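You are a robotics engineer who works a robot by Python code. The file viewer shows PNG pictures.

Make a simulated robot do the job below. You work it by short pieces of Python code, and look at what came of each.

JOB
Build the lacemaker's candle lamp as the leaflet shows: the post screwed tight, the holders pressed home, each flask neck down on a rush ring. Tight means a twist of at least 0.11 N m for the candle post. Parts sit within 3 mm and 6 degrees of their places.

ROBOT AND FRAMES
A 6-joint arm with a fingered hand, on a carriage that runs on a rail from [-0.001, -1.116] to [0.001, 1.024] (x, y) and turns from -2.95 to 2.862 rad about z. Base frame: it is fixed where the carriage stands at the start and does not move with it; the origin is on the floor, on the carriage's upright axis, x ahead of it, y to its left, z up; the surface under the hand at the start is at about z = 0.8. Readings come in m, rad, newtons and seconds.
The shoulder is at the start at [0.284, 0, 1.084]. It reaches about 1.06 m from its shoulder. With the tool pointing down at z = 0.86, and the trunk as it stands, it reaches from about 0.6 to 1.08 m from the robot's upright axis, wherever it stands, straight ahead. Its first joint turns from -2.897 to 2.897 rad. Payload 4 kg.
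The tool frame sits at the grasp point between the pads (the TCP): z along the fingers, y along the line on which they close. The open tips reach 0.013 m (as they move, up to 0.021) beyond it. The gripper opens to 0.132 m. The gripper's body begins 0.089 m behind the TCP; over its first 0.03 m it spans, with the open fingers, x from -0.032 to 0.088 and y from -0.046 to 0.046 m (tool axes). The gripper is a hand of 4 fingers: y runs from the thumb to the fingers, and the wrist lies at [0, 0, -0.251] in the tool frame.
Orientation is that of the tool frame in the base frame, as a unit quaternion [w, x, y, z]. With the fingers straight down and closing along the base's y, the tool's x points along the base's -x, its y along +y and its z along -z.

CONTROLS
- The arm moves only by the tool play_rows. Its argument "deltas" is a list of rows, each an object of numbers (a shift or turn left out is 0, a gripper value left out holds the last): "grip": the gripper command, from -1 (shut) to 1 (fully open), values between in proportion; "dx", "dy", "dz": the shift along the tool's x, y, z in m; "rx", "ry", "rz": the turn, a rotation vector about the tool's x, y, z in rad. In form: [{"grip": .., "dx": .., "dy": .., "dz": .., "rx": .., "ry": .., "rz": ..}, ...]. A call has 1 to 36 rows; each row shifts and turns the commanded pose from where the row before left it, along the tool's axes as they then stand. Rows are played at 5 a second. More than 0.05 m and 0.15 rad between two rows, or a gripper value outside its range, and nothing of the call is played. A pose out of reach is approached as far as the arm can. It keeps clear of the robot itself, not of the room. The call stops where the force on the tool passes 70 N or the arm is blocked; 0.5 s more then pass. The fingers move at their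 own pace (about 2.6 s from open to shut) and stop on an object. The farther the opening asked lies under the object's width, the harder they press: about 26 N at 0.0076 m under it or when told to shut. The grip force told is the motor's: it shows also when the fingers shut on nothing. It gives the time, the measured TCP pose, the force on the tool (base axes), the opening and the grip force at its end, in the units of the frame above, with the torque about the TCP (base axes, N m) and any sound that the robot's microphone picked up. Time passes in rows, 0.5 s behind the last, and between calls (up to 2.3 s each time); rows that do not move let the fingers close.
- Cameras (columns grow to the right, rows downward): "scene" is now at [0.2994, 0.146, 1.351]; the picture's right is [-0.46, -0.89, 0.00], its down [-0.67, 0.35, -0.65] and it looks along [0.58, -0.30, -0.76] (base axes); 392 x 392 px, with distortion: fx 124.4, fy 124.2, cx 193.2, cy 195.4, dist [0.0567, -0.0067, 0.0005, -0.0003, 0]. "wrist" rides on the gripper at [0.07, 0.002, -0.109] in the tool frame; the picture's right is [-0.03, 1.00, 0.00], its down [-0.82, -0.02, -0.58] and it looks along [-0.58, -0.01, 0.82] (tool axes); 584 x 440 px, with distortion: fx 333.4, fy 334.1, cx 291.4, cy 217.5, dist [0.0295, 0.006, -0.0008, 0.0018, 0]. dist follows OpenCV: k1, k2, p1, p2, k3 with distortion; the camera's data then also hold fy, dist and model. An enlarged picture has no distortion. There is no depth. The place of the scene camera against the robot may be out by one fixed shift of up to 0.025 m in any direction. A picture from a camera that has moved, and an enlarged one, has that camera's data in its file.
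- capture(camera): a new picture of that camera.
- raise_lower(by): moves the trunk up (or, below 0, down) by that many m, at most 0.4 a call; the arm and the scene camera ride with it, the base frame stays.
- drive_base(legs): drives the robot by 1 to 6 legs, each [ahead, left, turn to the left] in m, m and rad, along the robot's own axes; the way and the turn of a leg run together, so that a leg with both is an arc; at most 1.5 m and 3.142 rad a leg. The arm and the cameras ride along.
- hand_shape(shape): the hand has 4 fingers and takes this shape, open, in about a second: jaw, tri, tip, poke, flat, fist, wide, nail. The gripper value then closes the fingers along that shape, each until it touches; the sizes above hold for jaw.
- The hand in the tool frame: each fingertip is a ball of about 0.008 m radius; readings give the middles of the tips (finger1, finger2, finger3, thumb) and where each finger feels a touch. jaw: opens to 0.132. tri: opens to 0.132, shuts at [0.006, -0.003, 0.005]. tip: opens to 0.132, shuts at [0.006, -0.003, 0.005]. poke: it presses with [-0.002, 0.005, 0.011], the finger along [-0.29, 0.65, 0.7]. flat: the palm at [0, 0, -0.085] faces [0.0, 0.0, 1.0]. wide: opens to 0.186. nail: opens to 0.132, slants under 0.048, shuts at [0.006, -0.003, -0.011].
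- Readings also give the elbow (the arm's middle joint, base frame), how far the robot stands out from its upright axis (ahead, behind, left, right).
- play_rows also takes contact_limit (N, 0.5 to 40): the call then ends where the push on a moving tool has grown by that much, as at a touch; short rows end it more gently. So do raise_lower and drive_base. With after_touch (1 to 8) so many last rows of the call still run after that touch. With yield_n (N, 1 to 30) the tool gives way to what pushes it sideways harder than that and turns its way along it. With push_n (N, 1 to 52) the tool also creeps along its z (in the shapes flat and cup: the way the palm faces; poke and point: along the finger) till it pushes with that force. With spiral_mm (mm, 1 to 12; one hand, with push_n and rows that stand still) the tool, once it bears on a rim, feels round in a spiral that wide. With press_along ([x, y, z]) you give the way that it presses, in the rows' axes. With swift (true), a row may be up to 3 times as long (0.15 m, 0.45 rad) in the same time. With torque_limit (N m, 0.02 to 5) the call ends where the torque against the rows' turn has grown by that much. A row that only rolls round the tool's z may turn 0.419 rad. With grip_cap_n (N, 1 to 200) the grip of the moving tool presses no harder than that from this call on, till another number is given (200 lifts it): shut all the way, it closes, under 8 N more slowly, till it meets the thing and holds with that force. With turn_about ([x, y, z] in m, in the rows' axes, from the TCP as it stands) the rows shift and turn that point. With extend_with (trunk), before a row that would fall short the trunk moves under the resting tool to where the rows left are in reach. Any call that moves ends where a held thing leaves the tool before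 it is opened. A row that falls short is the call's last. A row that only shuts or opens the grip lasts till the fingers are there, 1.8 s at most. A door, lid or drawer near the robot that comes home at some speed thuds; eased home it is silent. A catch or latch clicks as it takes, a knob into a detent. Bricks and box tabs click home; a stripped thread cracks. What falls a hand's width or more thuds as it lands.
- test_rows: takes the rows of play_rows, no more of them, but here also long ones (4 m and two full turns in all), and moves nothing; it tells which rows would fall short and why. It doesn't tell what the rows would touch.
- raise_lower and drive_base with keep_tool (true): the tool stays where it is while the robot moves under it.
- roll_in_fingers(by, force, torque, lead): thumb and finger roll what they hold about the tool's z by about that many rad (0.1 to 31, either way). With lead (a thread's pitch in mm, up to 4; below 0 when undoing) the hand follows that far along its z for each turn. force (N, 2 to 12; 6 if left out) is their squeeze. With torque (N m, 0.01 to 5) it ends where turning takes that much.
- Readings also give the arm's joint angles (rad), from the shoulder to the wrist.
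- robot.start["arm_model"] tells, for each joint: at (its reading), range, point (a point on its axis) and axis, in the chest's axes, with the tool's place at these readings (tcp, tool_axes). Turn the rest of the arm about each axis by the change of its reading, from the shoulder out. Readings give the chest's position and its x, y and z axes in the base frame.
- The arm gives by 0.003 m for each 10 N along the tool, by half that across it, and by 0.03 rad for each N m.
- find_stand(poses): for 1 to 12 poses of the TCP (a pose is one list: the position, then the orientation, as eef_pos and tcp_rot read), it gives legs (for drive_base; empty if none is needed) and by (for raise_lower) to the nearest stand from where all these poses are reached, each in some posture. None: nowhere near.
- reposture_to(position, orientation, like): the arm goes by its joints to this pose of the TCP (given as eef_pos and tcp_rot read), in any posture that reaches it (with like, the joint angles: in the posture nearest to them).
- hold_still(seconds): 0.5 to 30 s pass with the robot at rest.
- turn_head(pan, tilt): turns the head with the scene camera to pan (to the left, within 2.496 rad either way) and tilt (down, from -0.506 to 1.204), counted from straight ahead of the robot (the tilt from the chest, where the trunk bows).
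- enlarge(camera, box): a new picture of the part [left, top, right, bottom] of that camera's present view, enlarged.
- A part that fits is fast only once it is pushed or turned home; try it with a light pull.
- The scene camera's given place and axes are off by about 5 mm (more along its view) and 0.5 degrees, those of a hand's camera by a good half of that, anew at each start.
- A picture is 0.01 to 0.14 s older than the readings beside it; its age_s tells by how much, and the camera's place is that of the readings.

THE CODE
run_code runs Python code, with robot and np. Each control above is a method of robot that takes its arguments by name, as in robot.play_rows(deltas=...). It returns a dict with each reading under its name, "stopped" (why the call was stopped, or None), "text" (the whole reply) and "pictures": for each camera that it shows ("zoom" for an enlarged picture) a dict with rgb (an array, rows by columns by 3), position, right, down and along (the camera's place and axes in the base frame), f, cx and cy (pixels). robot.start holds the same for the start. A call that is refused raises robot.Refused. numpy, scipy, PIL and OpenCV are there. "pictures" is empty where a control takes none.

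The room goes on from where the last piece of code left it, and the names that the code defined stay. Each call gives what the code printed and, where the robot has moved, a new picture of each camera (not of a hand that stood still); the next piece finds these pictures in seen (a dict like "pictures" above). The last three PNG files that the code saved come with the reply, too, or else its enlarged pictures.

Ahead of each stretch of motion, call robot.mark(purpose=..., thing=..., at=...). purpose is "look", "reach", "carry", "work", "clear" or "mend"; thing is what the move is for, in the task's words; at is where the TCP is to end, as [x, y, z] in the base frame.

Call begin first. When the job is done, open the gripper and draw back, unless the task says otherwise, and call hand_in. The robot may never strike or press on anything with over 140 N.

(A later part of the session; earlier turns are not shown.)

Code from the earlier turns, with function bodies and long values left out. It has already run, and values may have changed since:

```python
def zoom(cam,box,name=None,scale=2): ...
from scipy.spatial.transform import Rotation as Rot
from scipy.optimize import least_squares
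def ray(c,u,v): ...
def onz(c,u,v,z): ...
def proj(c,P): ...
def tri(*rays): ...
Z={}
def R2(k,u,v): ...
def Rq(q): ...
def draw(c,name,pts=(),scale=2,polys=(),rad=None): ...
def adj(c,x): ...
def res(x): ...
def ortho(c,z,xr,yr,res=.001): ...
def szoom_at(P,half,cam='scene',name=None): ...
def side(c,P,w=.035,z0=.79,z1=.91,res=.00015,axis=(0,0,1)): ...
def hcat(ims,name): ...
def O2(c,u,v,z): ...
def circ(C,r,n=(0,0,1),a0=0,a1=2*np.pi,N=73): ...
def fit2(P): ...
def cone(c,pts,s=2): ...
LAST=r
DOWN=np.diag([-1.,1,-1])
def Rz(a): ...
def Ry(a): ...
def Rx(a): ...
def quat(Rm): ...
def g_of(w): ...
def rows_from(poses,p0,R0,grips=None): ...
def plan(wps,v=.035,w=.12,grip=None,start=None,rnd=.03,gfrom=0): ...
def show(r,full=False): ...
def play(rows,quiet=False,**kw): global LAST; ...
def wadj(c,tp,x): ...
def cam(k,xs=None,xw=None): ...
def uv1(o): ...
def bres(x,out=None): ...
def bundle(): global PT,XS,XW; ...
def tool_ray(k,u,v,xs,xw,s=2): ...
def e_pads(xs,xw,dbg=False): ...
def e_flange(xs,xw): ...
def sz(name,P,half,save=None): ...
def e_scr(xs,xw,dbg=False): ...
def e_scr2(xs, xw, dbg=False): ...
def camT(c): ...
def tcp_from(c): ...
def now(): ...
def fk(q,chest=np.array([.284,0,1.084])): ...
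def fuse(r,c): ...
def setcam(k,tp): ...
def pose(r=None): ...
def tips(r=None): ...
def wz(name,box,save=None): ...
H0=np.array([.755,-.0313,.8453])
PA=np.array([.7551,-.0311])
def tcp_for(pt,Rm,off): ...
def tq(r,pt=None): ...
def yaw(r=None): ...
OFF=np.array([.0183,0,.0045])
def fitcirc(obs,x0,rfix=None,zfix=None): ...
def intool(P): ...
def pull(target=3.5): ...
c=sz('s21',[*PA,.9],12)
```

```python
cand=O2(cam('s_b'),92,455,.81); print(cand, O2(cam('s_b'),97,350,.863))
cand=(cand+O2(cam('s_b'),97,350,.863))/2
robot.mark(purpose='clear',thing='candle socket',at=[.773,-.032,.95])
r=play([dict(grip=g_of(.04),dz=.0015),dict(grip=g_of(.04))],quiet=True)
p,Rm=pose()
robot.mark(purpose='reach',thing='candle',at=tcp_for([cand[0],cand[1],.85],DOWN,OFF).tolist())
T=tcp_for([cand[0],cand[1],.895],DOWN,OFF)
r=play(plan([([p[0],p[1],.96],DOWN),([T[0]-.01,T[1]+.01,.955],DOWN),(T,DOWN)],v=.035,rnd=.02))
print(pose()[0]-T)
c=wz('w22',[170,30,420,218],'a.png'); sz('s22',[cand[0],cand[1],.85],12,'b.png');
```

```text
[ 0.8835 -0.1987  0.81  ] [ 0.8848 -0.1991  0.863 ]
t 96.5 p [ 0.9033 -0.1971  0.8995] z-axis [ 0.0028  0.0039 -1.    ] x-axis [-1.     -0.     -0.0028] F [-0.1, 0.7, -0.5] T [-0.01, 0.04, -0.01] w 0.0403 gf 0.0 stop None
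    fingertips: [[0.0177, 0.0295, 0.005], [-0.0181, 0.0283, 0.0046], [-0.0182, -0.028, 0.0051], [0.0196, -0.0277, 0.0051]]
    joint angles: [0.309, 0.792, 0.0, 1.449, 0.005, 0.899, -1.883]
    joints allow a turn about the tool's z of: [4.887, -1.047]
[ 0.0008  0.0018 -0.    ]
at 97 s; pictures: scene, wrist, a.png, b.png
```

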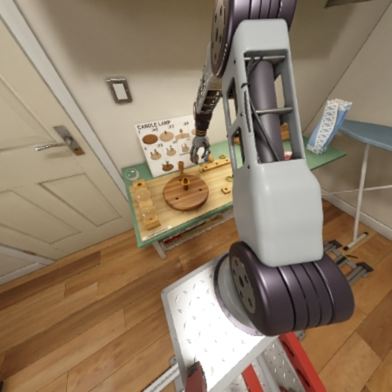

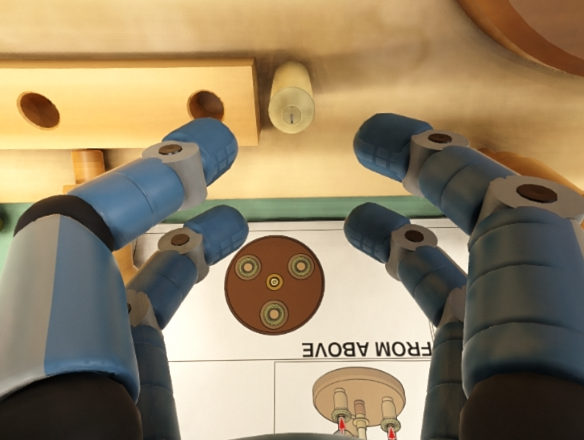

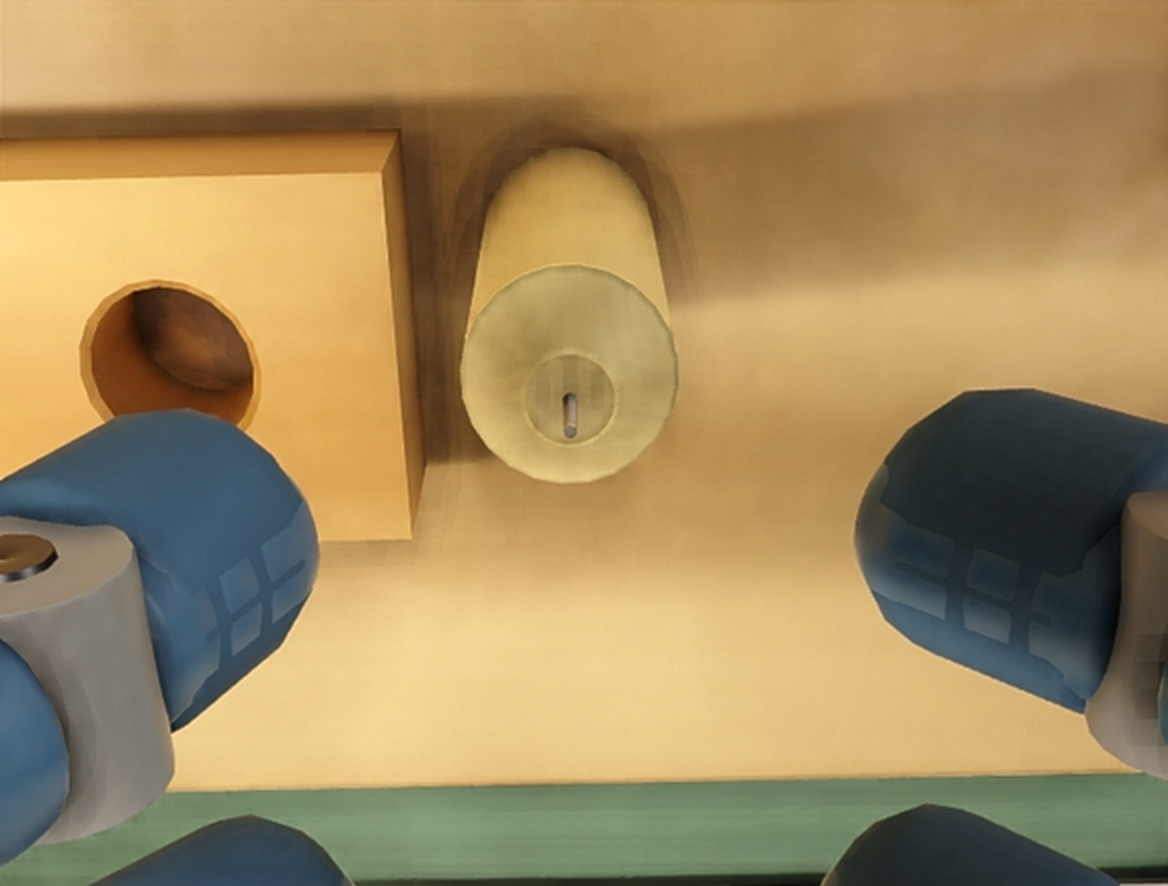

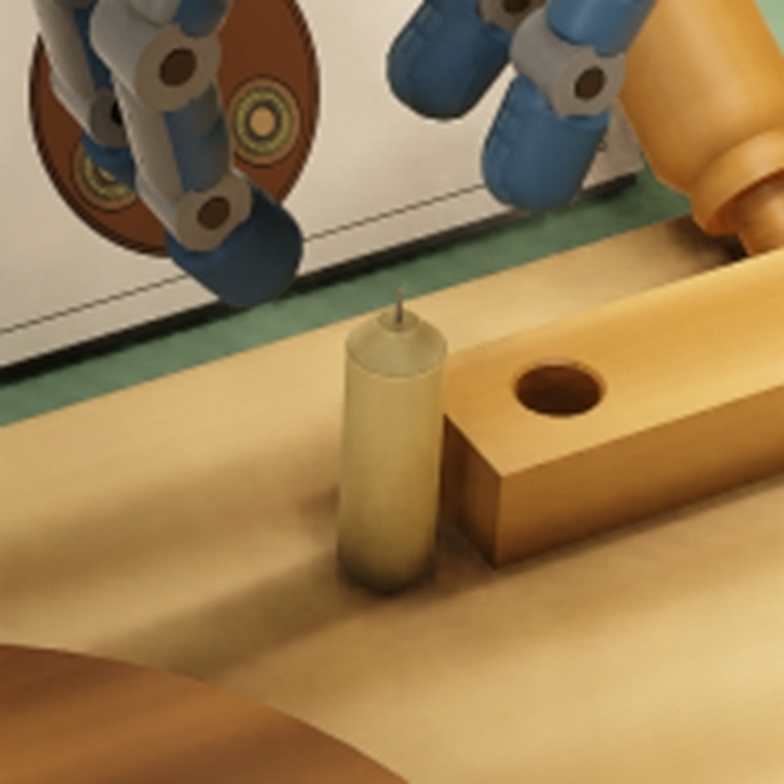

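```python
print(tri(ray(cam('w22'),*uv1((0,570,399))),ray(cam('s22'),*uv1((0,399,322)))))
a,e=fitcirc([('w22',[(461,375),(570,264),(679,375),(570,484)]),('s22',[(346,345),(448,349),(397,378)])],[.884,-.198,.863,.01]); print(a,e)
Z['w22_full']=robot.capture(camera='wrist')['pictures']['wrist']; setcam('w22_full',pose())
cand=np.array([a[0],a[1],.8505]); T=tcp_for(cand,DOWN,OFF)
r=play(plan([(T,DOWN)],v=.016,grip=g_of(.036))); print(pose()[0]-T)
c=wz('w23',[170,40,420,228],'a.png')
```

```text
(array([ 0.8833, -0.1981,  0.8688]), [0.0004731124682787804, 0.0004731124682787979])
[ 0.8833 -0.198   0.8629  0.0101] 0.0005422572974150119
t 97.9 p [ 0.9009 -0.1998  0.8562] z-axis [ 0.0021  0.0042 -1.    ] x-axis [-1.      0.0005 -0.0021] F [0.6, 0.5, -0.7] T [0.01, 0.02, 0.02] w 0.0348 gf 0.0 stop None
    fingertips: [[0.0184, 0.0259, 0.0053], [-0.018, 0.0256, 0.0051], [-0.0177, -0.0247, 0.0064], [0.019, -0.0268, 0.0065]]
    joint angles: [0.314, 0.85, 0.0, 1.47, 0.007, 0.822, -1.888]
    joints allow a turn about the tool's z of: [4.887, -1.047]
[-0.0007 -0.0018  0.0012]
at 98 s; pictures: scene, wrist, a.png
```

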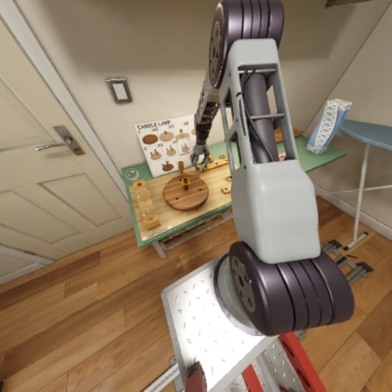

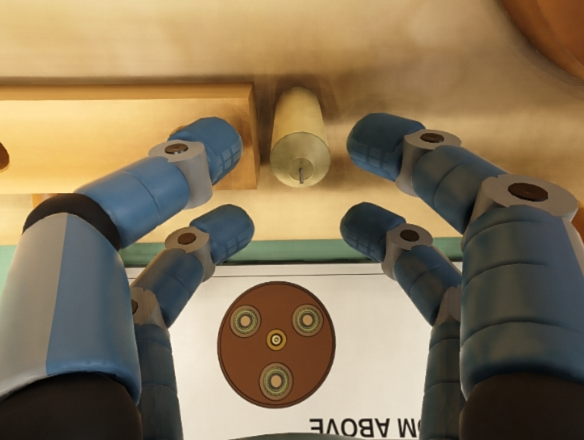

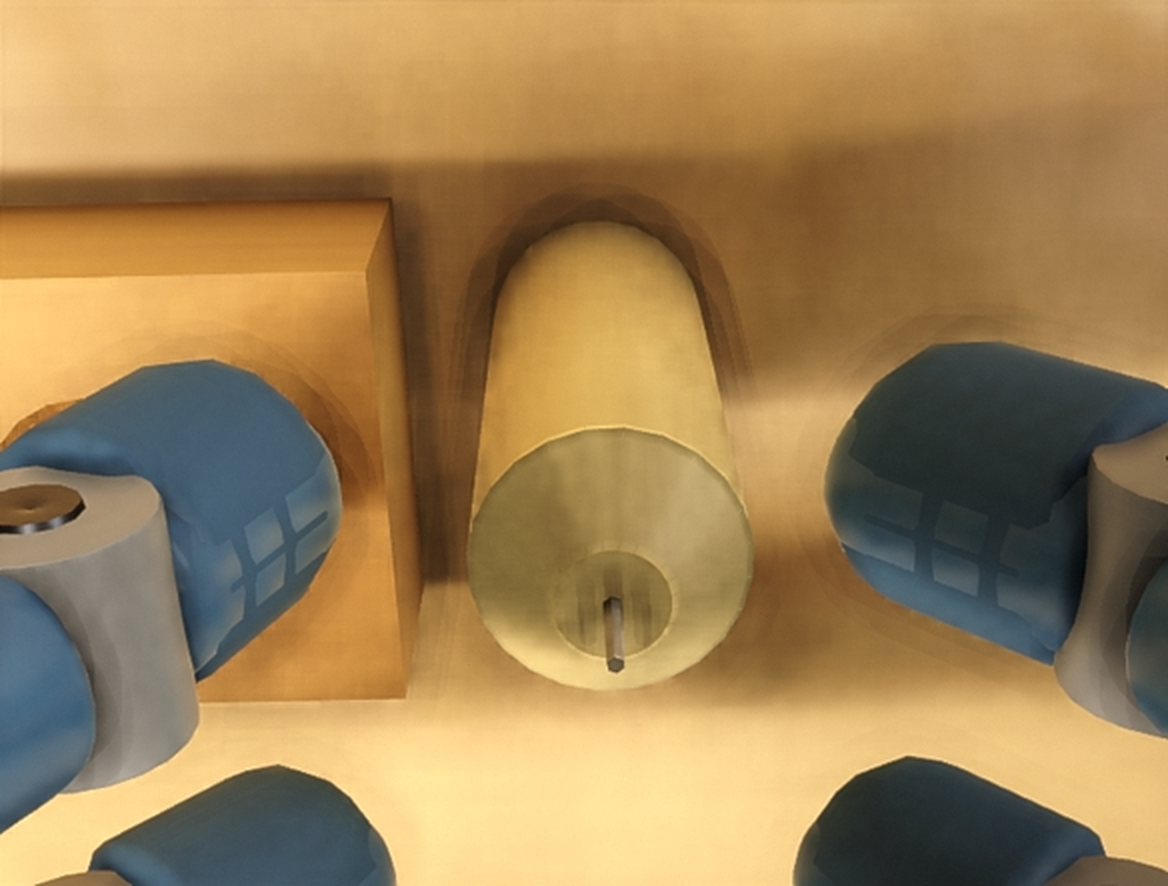

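```python
a,e=fitcirc([('w23',[(468,556),(612,426),(754,556),(612,690)])],[.884,-.198,.863,.01],rfix=.0100); t=intool(a); print(a,e,t)
a,e=fitcirc([('w23',[(468,556),(612,426),(754,556),(612,690)])],[.884,-.198,.863,.01],zfix=.8629); t=(t+intool(a))/2; print(a,e,t)
r=play([dict(dx=t[0]-OFF[0],dy=t[1]-.0003),{},dict(grip=-1)]+[dict(grip=-1)]*4,grip_cap_n=14)
c=wz('w24',[170,40,420,228],'a.png'); c=sz('s24',[cand[0],cand[1],.85],12); side(c,cand,z0=.80,z1=.89,res=.0001).save('b.png')
```

```text
[ 0.883  -0.1978  0.8654  0.01  ] 4.299649939652067e-05 [ 0.0179  0.002  -0.0093]
[ 0.8842 -0.1977  0.8629  0.0103] 4.423640792536668e-05 [ 0.0173  0.0021 -0.008 ]
t 100.4 p [ 0.9013 -0.1978  0.8555] z-axis [ 0.0019  0.0033 -1.    ] x-axis [-1.     -0.0003 -0.0019] F [-0.3, -0.1, -0.3] T [0.0, 0.01, 0.0] w 0.0097 gf 14.1 stop None
    mean force: [0.13, 0.11, 0.07]
    fingertips: [[0.018, 0.0157, 0.0051], [-0.0182, 0.0057, 0.0039], [-0.0178, -0.0045, 0.0046], [0.0189, -0.0138, 0.0049]]
    touch: [[0.0192, 0.0112, 0.0053], -, -, [0.0186, -0.0087, 0.0048]]
    joint angles: [0.311, 0.852, 0.0, 1.468, 0.005, 0.822, -1.885]
    joints allow a turn about the tool's z of: [4.887, -1.047]
at 100 s; pictures: scene, wrist, a.png, b.png
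```

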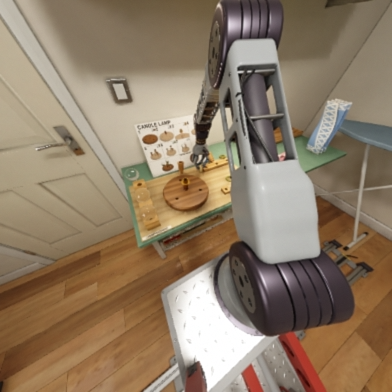

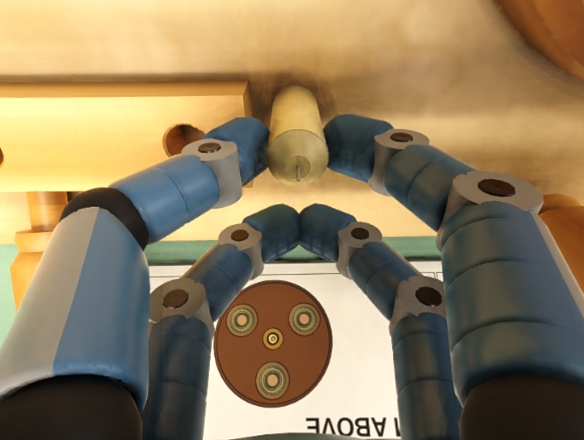

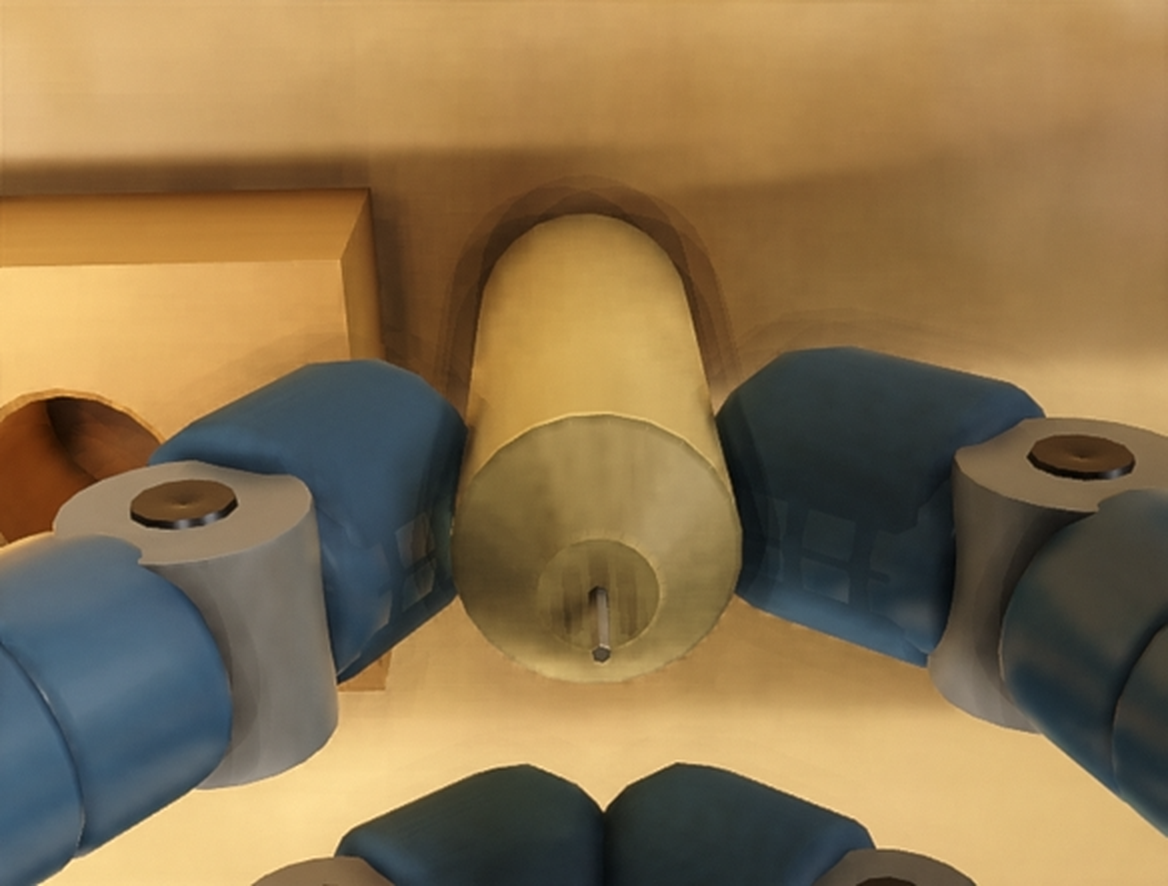

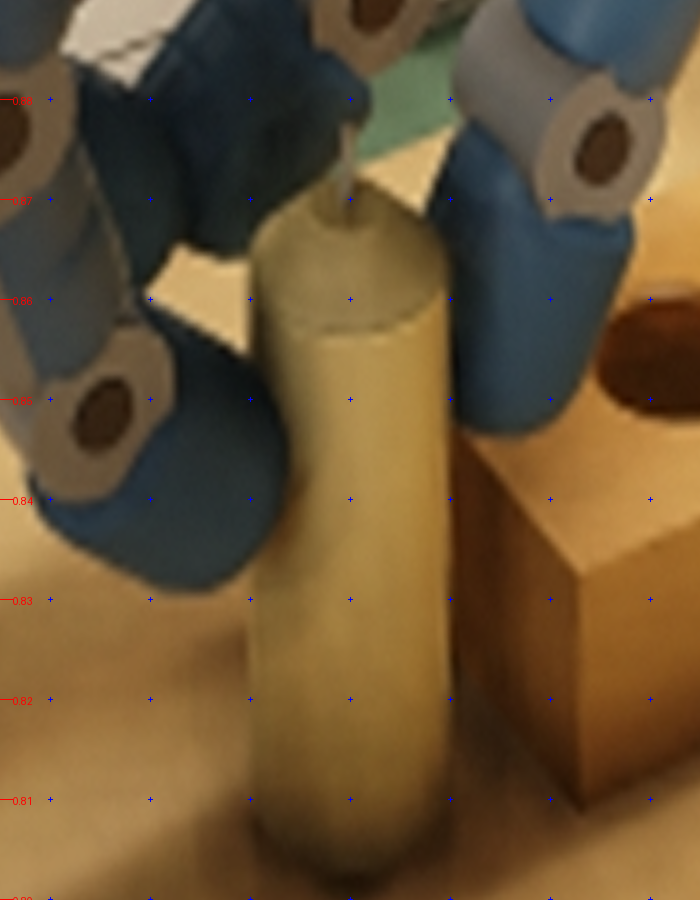

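```python
CMD=None
_play=play
def integ(rows,p,Rm):
    for w in rows:
        p=p+Rm@np.array([w.get('dx',0),w.get('dy',0),w.get('dz',0)]); Rm=Rm@Rot.from_rotvec([w.get('rx',0),w.get('ry',0),w.get('rz',0)]).as_matrix()
    return p,Rm
def base():
    if CMD is None: return pose()
    return CMD
def play(rows,quiet=False,**kw):
    global CMD
    b=base(); r=_play(rows,quiet,**kw)
    if r['stopped'] or any(k in kw for k in('push_n','yield_n','turn_about')): CMD=None
    else:
        c=integ(rows,*b); m=pose()
        CMD=(.55*c[0]+.45*m[0],Rot.from_matrix(np.array([c[1],m[1]])).mean([.6,.4]).as_matrix())
    return r
def go(wps,quiet=False,kw={},**a):
    r=play(plan(wps,start=base(),**a),quiet=quiet,**kw)
    if not quiet: print('err mm',(pose()[0]-np.array(wps[-1][0]))*1e3)
    return r
p,Rm=pose()
T=tcp_for([*PA,0],DOWN,[.0180,.0008,0]); T[2]=.971
robot.mark(purpose='carry',thing='candle',at=[T[0],T[1],.945])
r=go([([p[0],p[1],.95],DOWN),([T[0]+.02,T[1]-.025,.99],DOWN),(T,DOWN)],v=.035,rnd=.02)
c=wz('w25',[170,20,420,208],'a.png'); c=sz('s25',[*PA,.94],12); side(c,H0,z0=.89,z1=.99,res=.0001).save('c.png')
```

```text
t 103.0 p [ 0.7725 -0.0325  0.9714] z-axis [-0.003 -0.002 -1.   ] x-axis [-1.      0.0009  0.003 ] F [0.0, -0.1, -0.1] T [-0.02, -0.02, -0.01] w 0.0097 gf 14.3 stop None
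    fingertips: [[0.018, 0.0157, 0.0051], [-0.0182, 0.0057, 0.0039], [-0.0178, -0.0045, 0.0046], [0.0189, -0.0138, 0.0049]]
    touch: [[0.0198, 0.0113, 0.0046], -, -, [0.0197, -0.0092, 0.0054]]
    joint angles: [0.065, 0.387, 0.0, 1.972, -0.003, 0.785, -1.632]
    joints allow a turn about the tool's z of: [4.538, -1.396]
err mm [-0.6007 -0.6244  0.3716]
at 103 s; pictures: scene, wrist, a.png, c.png
```

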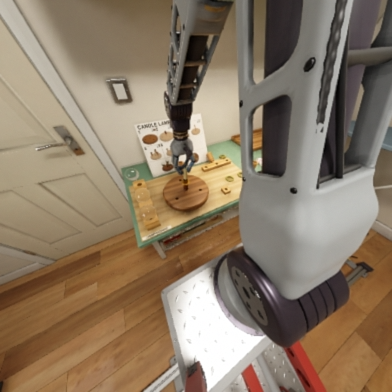

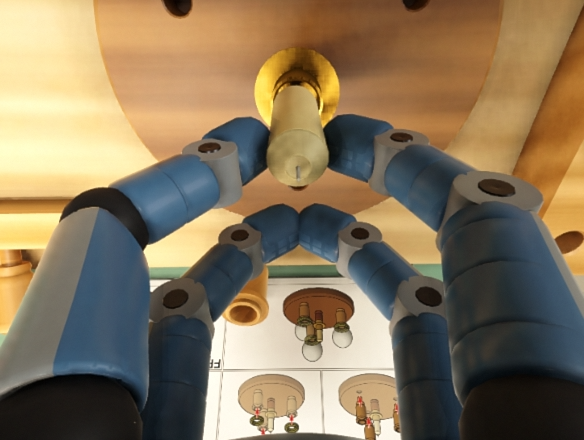

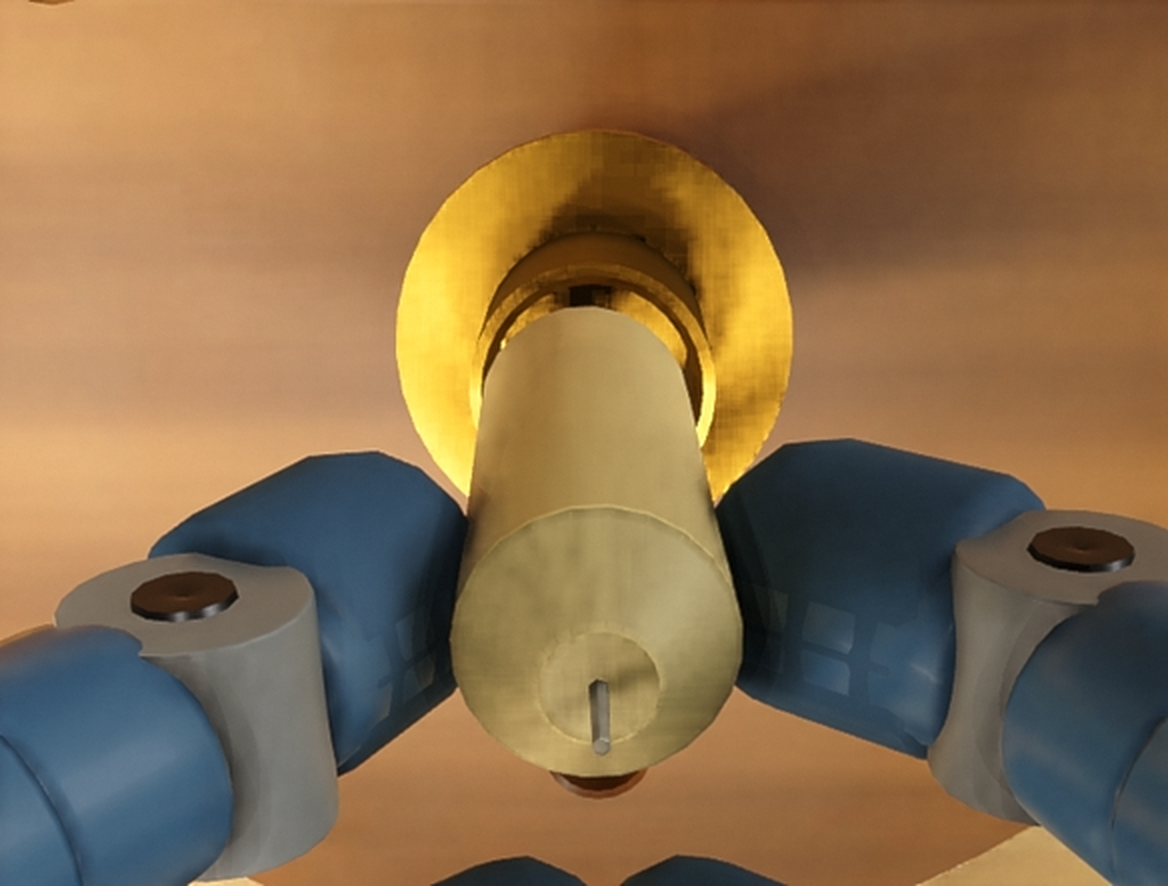

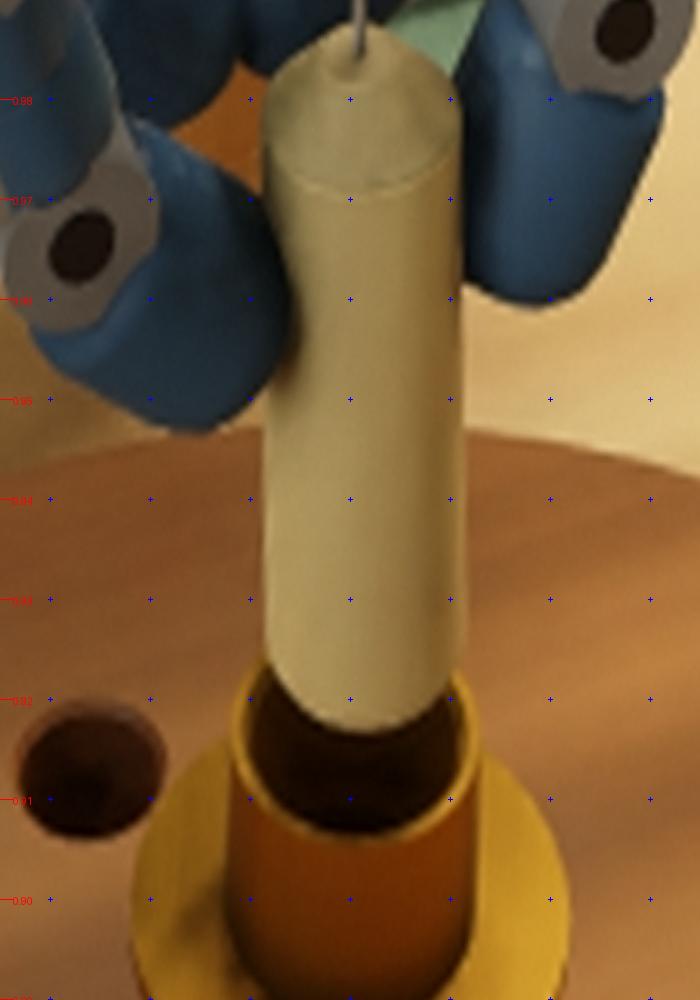

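```python
p,Rm=pose()
a,e=fitcirc([('w25',[(470,390),(594,265),(716,385),(510,298),(678,298)])],[.755,-.031,.917,.0125],rfix=.0125,zfix=.9168); print('mouth',a,e)
b,e=fitcirc([('w25',[(396,330),(594,130),(792,330),(450,190),(738,190),(450,475),(738,475)])],[.755,-.031,.9,.0224],rfix=.0224); print('dish',b,e)
f,e=fitcirc([('w25',[(588,307),(503,352),(673,350),(540,320),(636,319)])],[.755,-.031,.926,.01],rfix=.0100,zfix=p[2]-.0445); print('foot',f,e)
k,e=fitcirc([('w25',[(452,640),(598,506),(743,640),(598,777)])],[.755,-.031,.98,.01],rfix=.0102); print('top',k,e)
```

```text
mouth [ 0.755  -0.0311  0.9168  0.0125] 0.00020868350941631933
dish [ 0.7554 -0.0308  0.8986  0.0224] 0.00023041349269118522
foot [ 0.7541 -0.0316  0.9269  0.01  ] 7.898777089528596e-05
top [ 0.7542 -0.0314  0.9803  0.0102] 6.061482458157366e-05
at 103 s; pictures: none, as the robot has not moved
```

```python
p,Rm=pose(); T=p+[.0008,.0007,0]
ps=[(np.array([T[0],T[1],z]),DOWN) for z in np.r_[.967,np.arange(.964,.941,-.002)]]
r=play(rows_from(ps,p,Rm),contact_limit=4); print(pose()[0])
c=sz('s26',[*PA,.92],12); side(c,H0,z0=.87,z1=.97,res=.0001).save('c.png')
```

```text
t 106.3 p [ 0.7741 -0.0316  0.9437] z-axis [-0.0066 -0.0009 -1.    ] x-axis [-1.      0.0002  0.0066] F [-0.6, 0.4, 0.6] T [-0.01, 0.02, -0.01] w 0.0098 gf 13.7 stop stopped in row 13: the force on the tool changed by as much as was asked; the commanded pose now lies on the row's line, as far along as the tool got
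    fingertips: [[0.018, 0.0157, 0.0051], [-0.0182, 0.0057, 0.0039], [-0.0178, -0.0045, 0.0046], [0.0189, -0.0138, 0.0049]]
    touch: [[0.0183, 0.0104, 0.0051], -, -, [0.0193, -0.0095, 0.0053]]
    joint angles: [0.063, 0.435, 0.0, 1.988, -0.002, 0.726, -1.632]
    joints allow a turn about the tool's z of: [4.538, -1.396]
    stopped in row 13: the force on the tool changed by as much as was asked; the commanded pose now lies on the row's line, as far along as the tool got
[ 0.7741 -0.0316  0.9437]
at 106 s; pictures: scene, wrist, c.png
```

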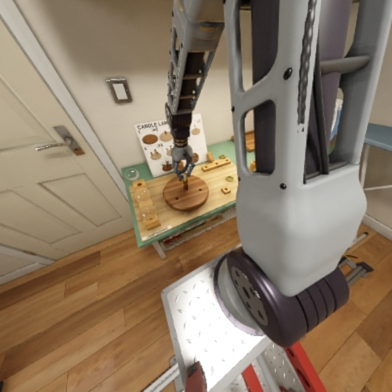

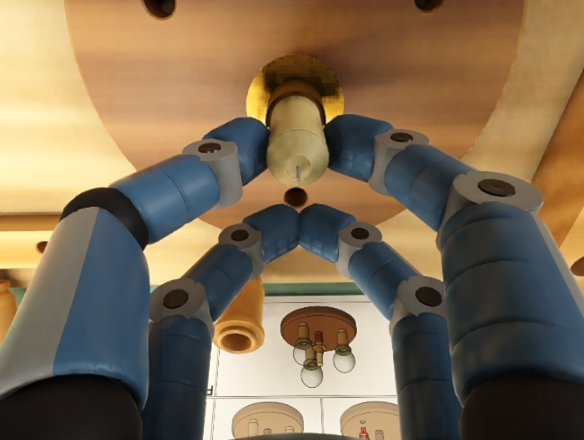

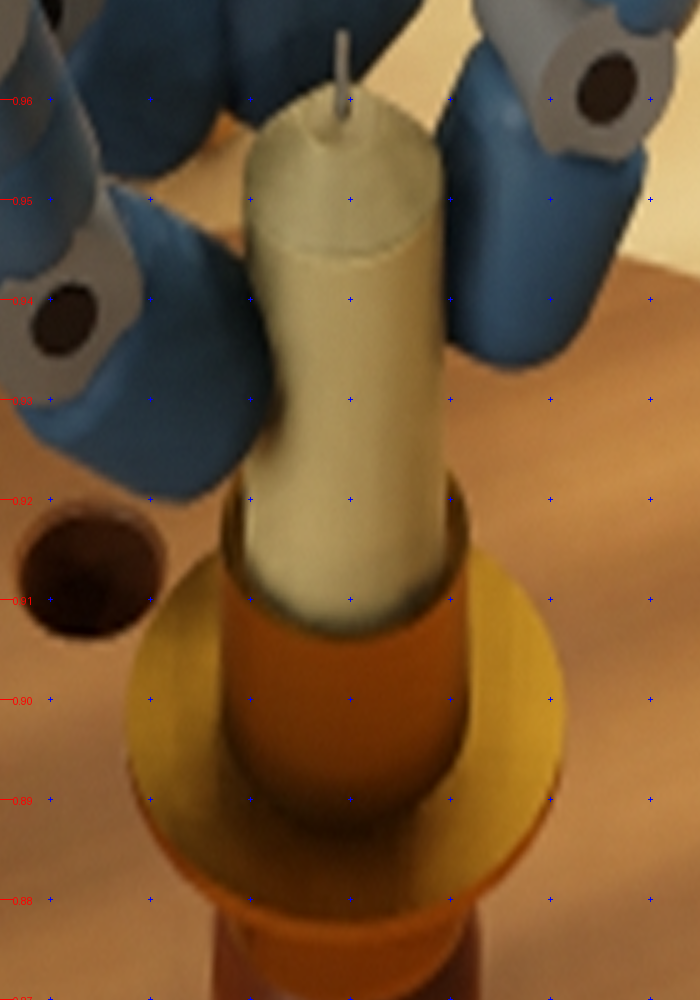

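```python
print(fitcirc([('w16',[(451,322),(574,432),(697,325),(480,390),(665,395)])],[.8016,-.509,.82,.0105],rfix=.0103))
print(fitcirc([('w15',[(466,345),(562,440),(659,348),(490,408),(635,410)]),('w16',[(451,322),(574,432),(697,325),(480,390),(665,395)])],[.8016,-.509,.82,.0105]))
robot.mark(purpose='work',thing='candle',at=[.773,-.032,.943])
r=play([{}]*5,push_n=7); print(pose()[0])
c=sz('s27',[*PA,.92],12); hcat([side(cam('s26'),H0,z0=.87,z1=.97,res=.0001),side(c,H0,z0=.87,z1=.97,res=.0001)],'c.png')
```

```text
(array([ 0.8022, -0.5093,  0.8178,  0.0103]), np.float64(6.726921233182748e-05))
(array([ 0.8034, -0.5091,  0.8143,  0.0106]), np.float64(0.00024248523138138169))
t 107.4 p [ 0.774  -0.0316  0.9432] z-axis [-0.0072 -0.0014 -1.    ] x-axis [-1.      0.0002  0.0072] F [0.4, 0.1, 5.4] T [-0.02, 0.09, 0.04] w 0.0095 gf 14.0 stop None
    mean force: [0.69, -0.16, 4.97]
    fingertips: [[0.018, 0.0157, 0.0051], [-0.0182, 0.0057, 0.0039], [-0.0178, -0.0045, 0.0046], [0.0189, -0.0138, 0.0049]]
    touch: [[0.02, 0.0111, 0.0053], -, -, [0.0191, -0.0089, 0.0045]]
    joint angles: [0.063, 0.436, 0.0, 1.988, -0.002, 0.726, -1.632]
    joints allow a turn about the tool's z of: [4.538, -1.396]
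[ 0.774  -0.0316  0.9432]
at 107 s; pictures: scene, wrist, c.png
```

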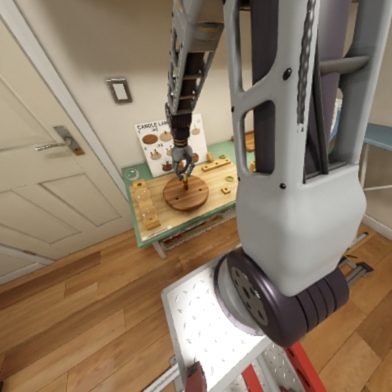

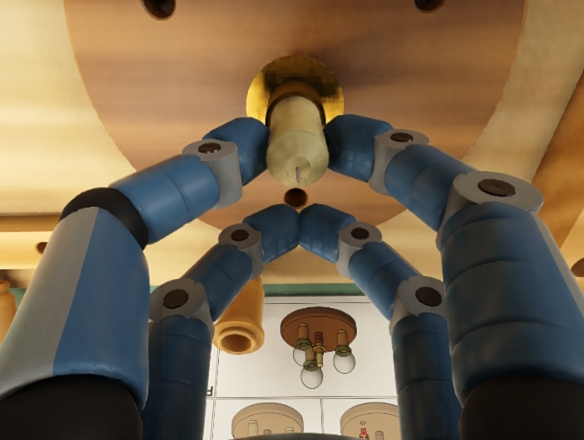

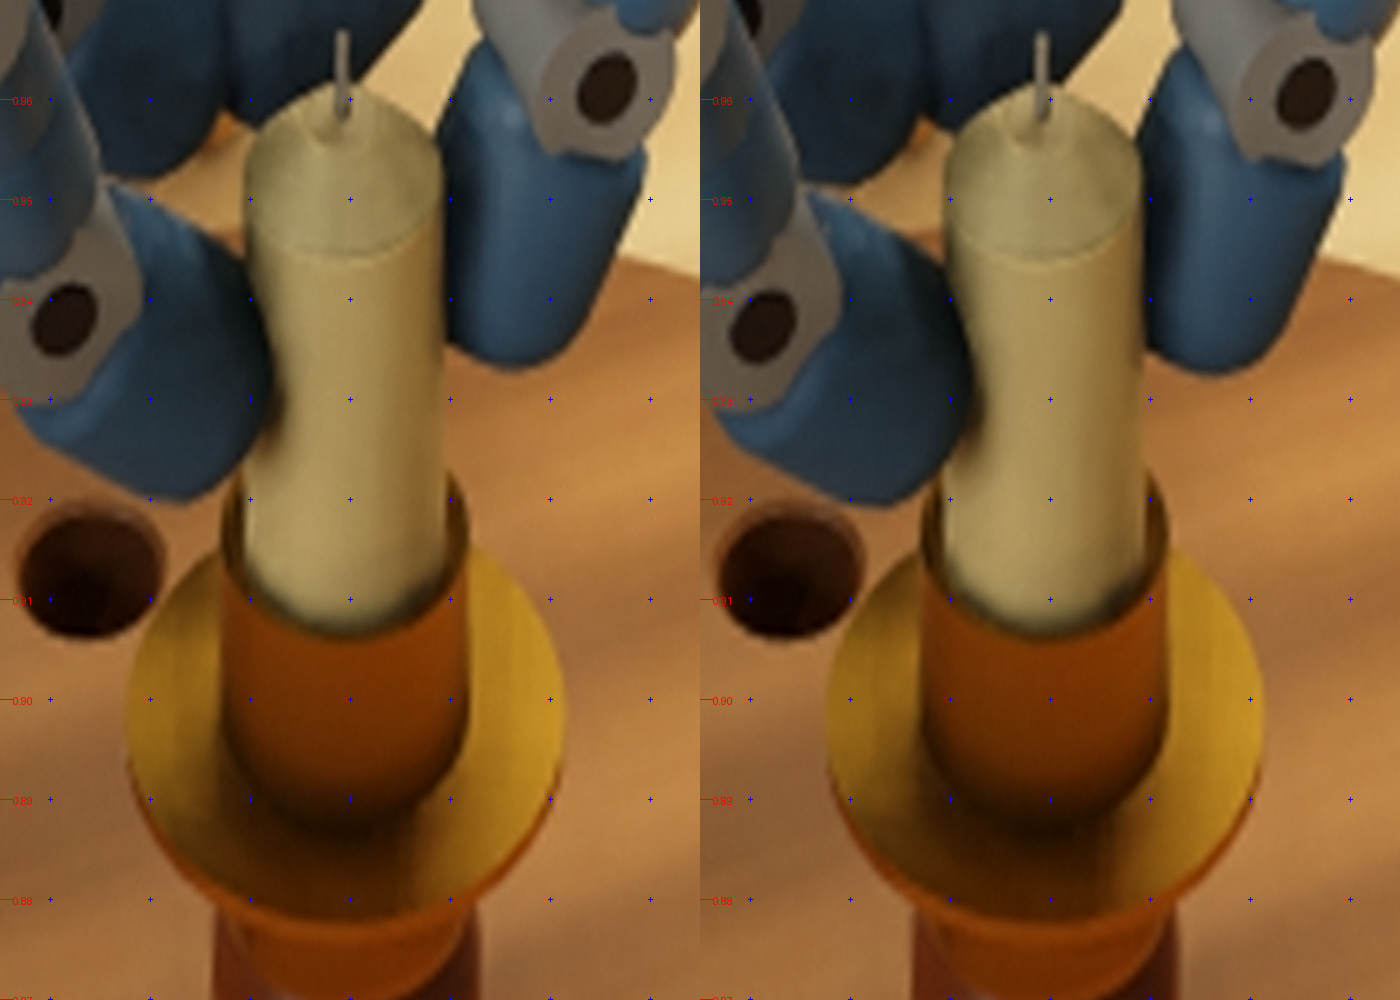

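```python
for key,pts,rim in[('w16',[(451,322),(574,432),(697,325),(480,390),(665,395)],[(405,390),(575,230),(749,390),(577,546)]),('w17',[(470,365),(590,461),(708,362),(500,420),(680,418)],[(426,425),(595,263),(764,425),(595,585)])]:
    a,e=fitcirc([(key,rim)],[.8,-.508,.836,.012],rfix=.0125)
    rs=[ray(cam(key),*uv1((0,u,v))) for u,v in pts]
    for R in(.010,.0105,.011):
        s=least_squares(lambda x:[np.linalg.norm((o+d*(x[0]-o[2])/d[2])[:2]-a[:2])-R for o,d in rs],[.818],x_scale=.001)
        print(key,R,'depth',a[2]-s.x[0],np.abs(s.fun).max())
```

```text
w16 0.01 depth 0.016067564769380982 0.0002950013210469733
w16 0.0105 depth 0.017596696158503122 0.0003604860168563741
w16 0.011 depth 0.019145067571259 0.0006593579348712283
w17 0.01 depth 0.017245986067936037 0.00029774798955803546
w17 0.0105 depth 0.018743683034778136 0.0005643548356121433
w17 0.011 depth 0.020239592209374768 0.0008002758918643649
at 107 s; pictures: none, as the robot has not moved
```

```python
robot.mark(purpose='clear',thing='candle',at=[.774,-.032,.99])
r=play([dict(grip=g_of(.04),dz=-.002),dict(grip=g_of(.04))],quiet=True)
p,Rm=pose()
hA=PT['holderA top'][0].copy(); RA=Rz(-np.pi/3)@DOWN
robot.mark(purpose='reach',thing='flask holder',at=[hA[0],hA[1],.866])
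T=np.array([hA[0],hA[1],.925])
r=go([([p[0],p[1],1.0],DOWN),([T[0],T[1]+.04,.985],RA),(T,RA)],v=.04,rnd=.02,grip=g_of(.056),gfrom=3)
c=wz('w28',[150,40,450,266],'a.png'); c=sz('s28',[*PA,.91],14); side(c,H0,z0=.83,z1=.975,res=.00015).save('c.png'); sz('s28b',[hA[0],hA[1],.86],14,'b.png');
```

```text
t 112.2 p [ 0.7373 -0.4943  0.922 ] z-axis [ 0.0003  0.0011 -1.    ] x-axis [-0.5008  0.8655  0.0008] F [0.2, -0.5, 0.0] T [-0.01, -0.01, 0.0] w 0.0561 gf 0.1 stop None
    fingertips: [[0.0186, 0.0358, 0.005], [-0.0171, 0.0351, 0.0047], [-0.0182, -0.0361, 0.0052], [0.0191, -0.0359, 0.0043]]
    joint angles: [0.829, 0.81, 0.0, 1.346, 0.002, 0.986, -1.356]
    joints allow a turn about the tool's z of: [4.363, -1.571]
err mm [ 1.622   0.0457 -3.0416]
at 112 s; pictures: scene, wrist, a.png, c.png, b.png
```

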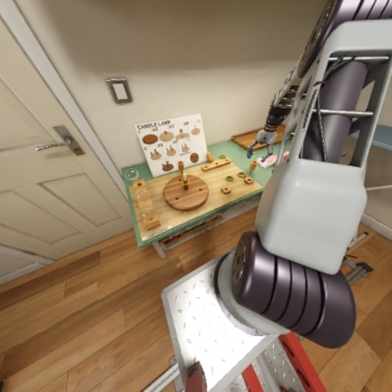

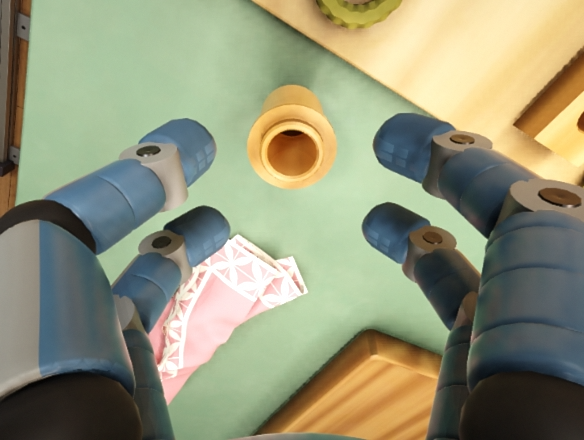

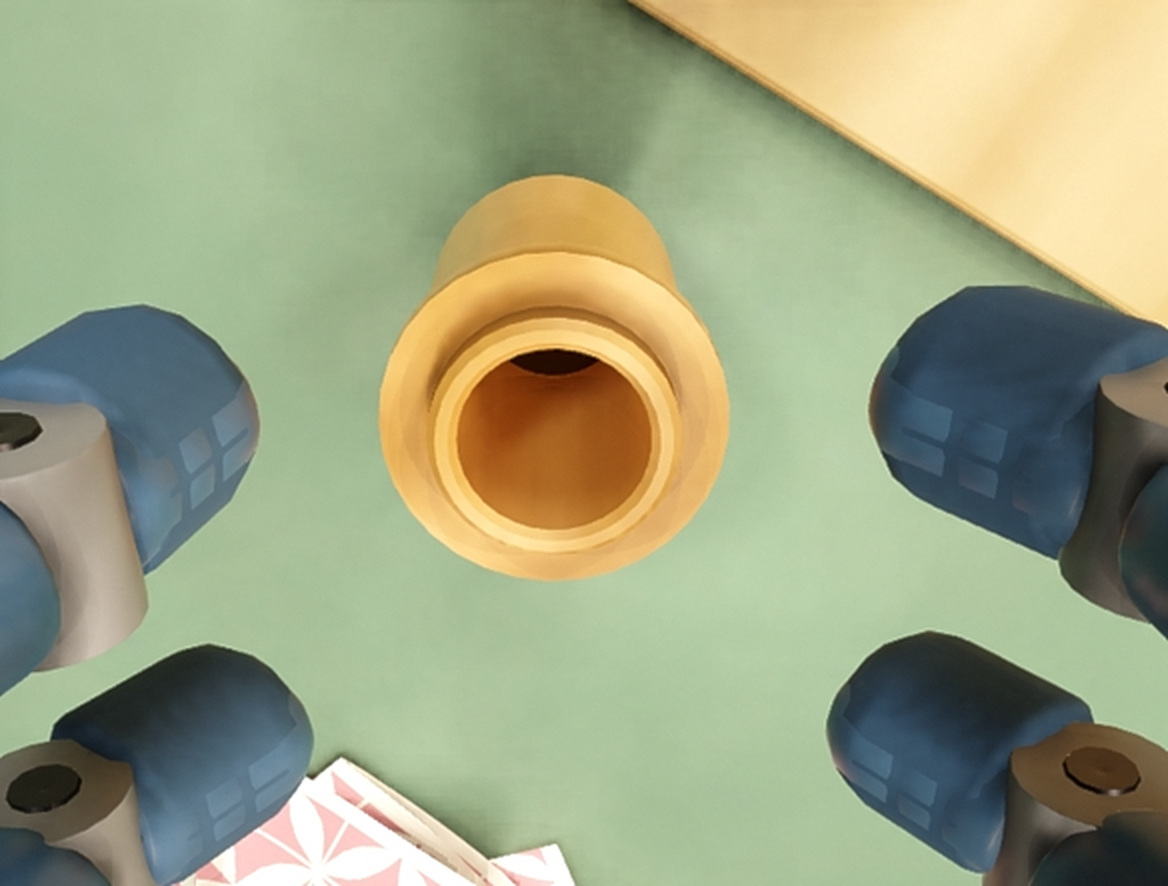

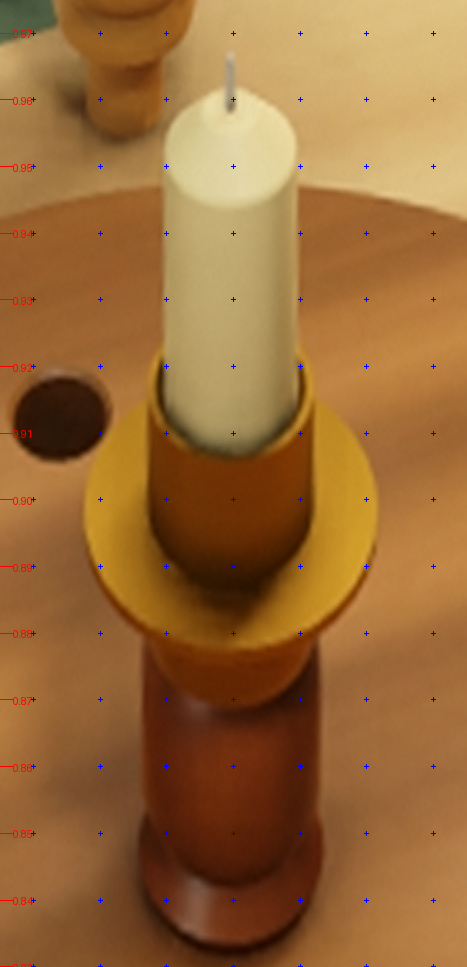

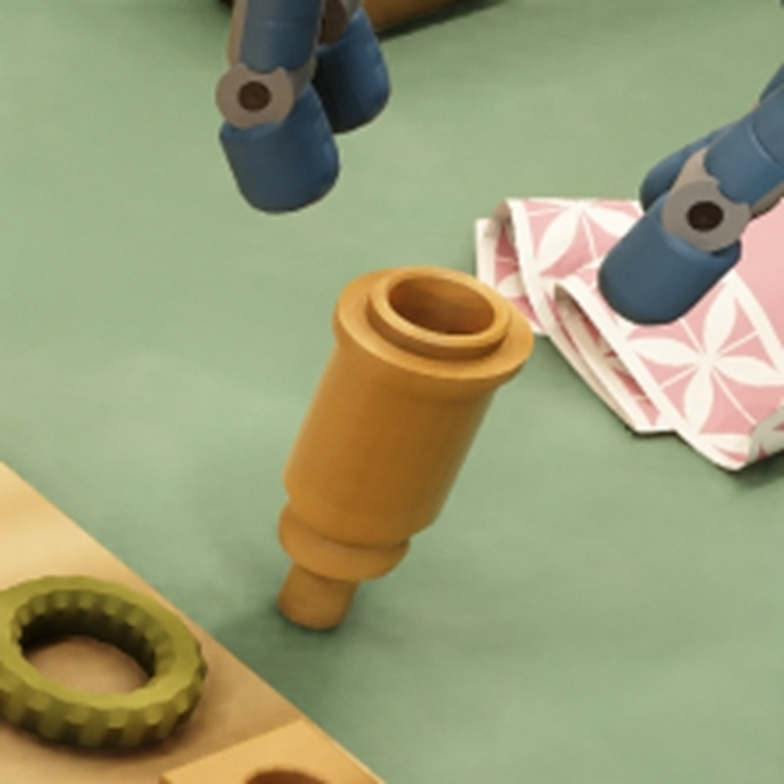

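```python
a,e=fitcirc([('w28',[(456,440),(554,348),(653,440),(554,530)]),('s28b',[(387,298),(494,312),(440,277),(440,335)])],[.736,-.494,.887,.0115]); print(a,e)
b,e=fitcirc([('w28',[(379,415),(554,251),(730,415),(554,581)]),('s28b',[(333,318),(533,345),(435,379)])],[.736,-.494,.882,.021]); print(b,e)
T=np.array([(a[0]+b[0])/2,(a[1]+b[1])/2,.8625])
r=go([(T,RA)],v=.018,grip=g_of(.052))
c=wz('w29',[150,90,450,316],'a.png')
```

```text
[ 0.7362 -0.4948  0.8862  0.0116] 0.0002881437608277665
[ 0.7365 -0.495   0.8812  0.0215] 8.518646247778622e-05
t 113.9 p [ 0.7373 -0.4948  0.8612] z-axis [ 0.0005  0.001  -1.    ] x-axis [-0.5005  0.8658  0.0006] F [0.6, 0.9, 0.7] T [0.01, -0.03, 0.01] w 0.0519 gf 0.0 stop None
    fingertips: [[0.0184, 0.0331, 0.0048], [-0.0177, 0.0338, 0.0045], [-0.0181, -0.0332, 0.0055], [0.0186, -0.034, 0.0054]]
    joint angles: [0.829, 0.89, 0.0, 1.367, 0.002, 0.885, -1.356]
    joints allow a turn about the tool's z of: [4.363, -1.571]
err mm [ 0.9403  0.0928 -1.3298]
at 114 s; pictures: scene, wrist, a.png
```

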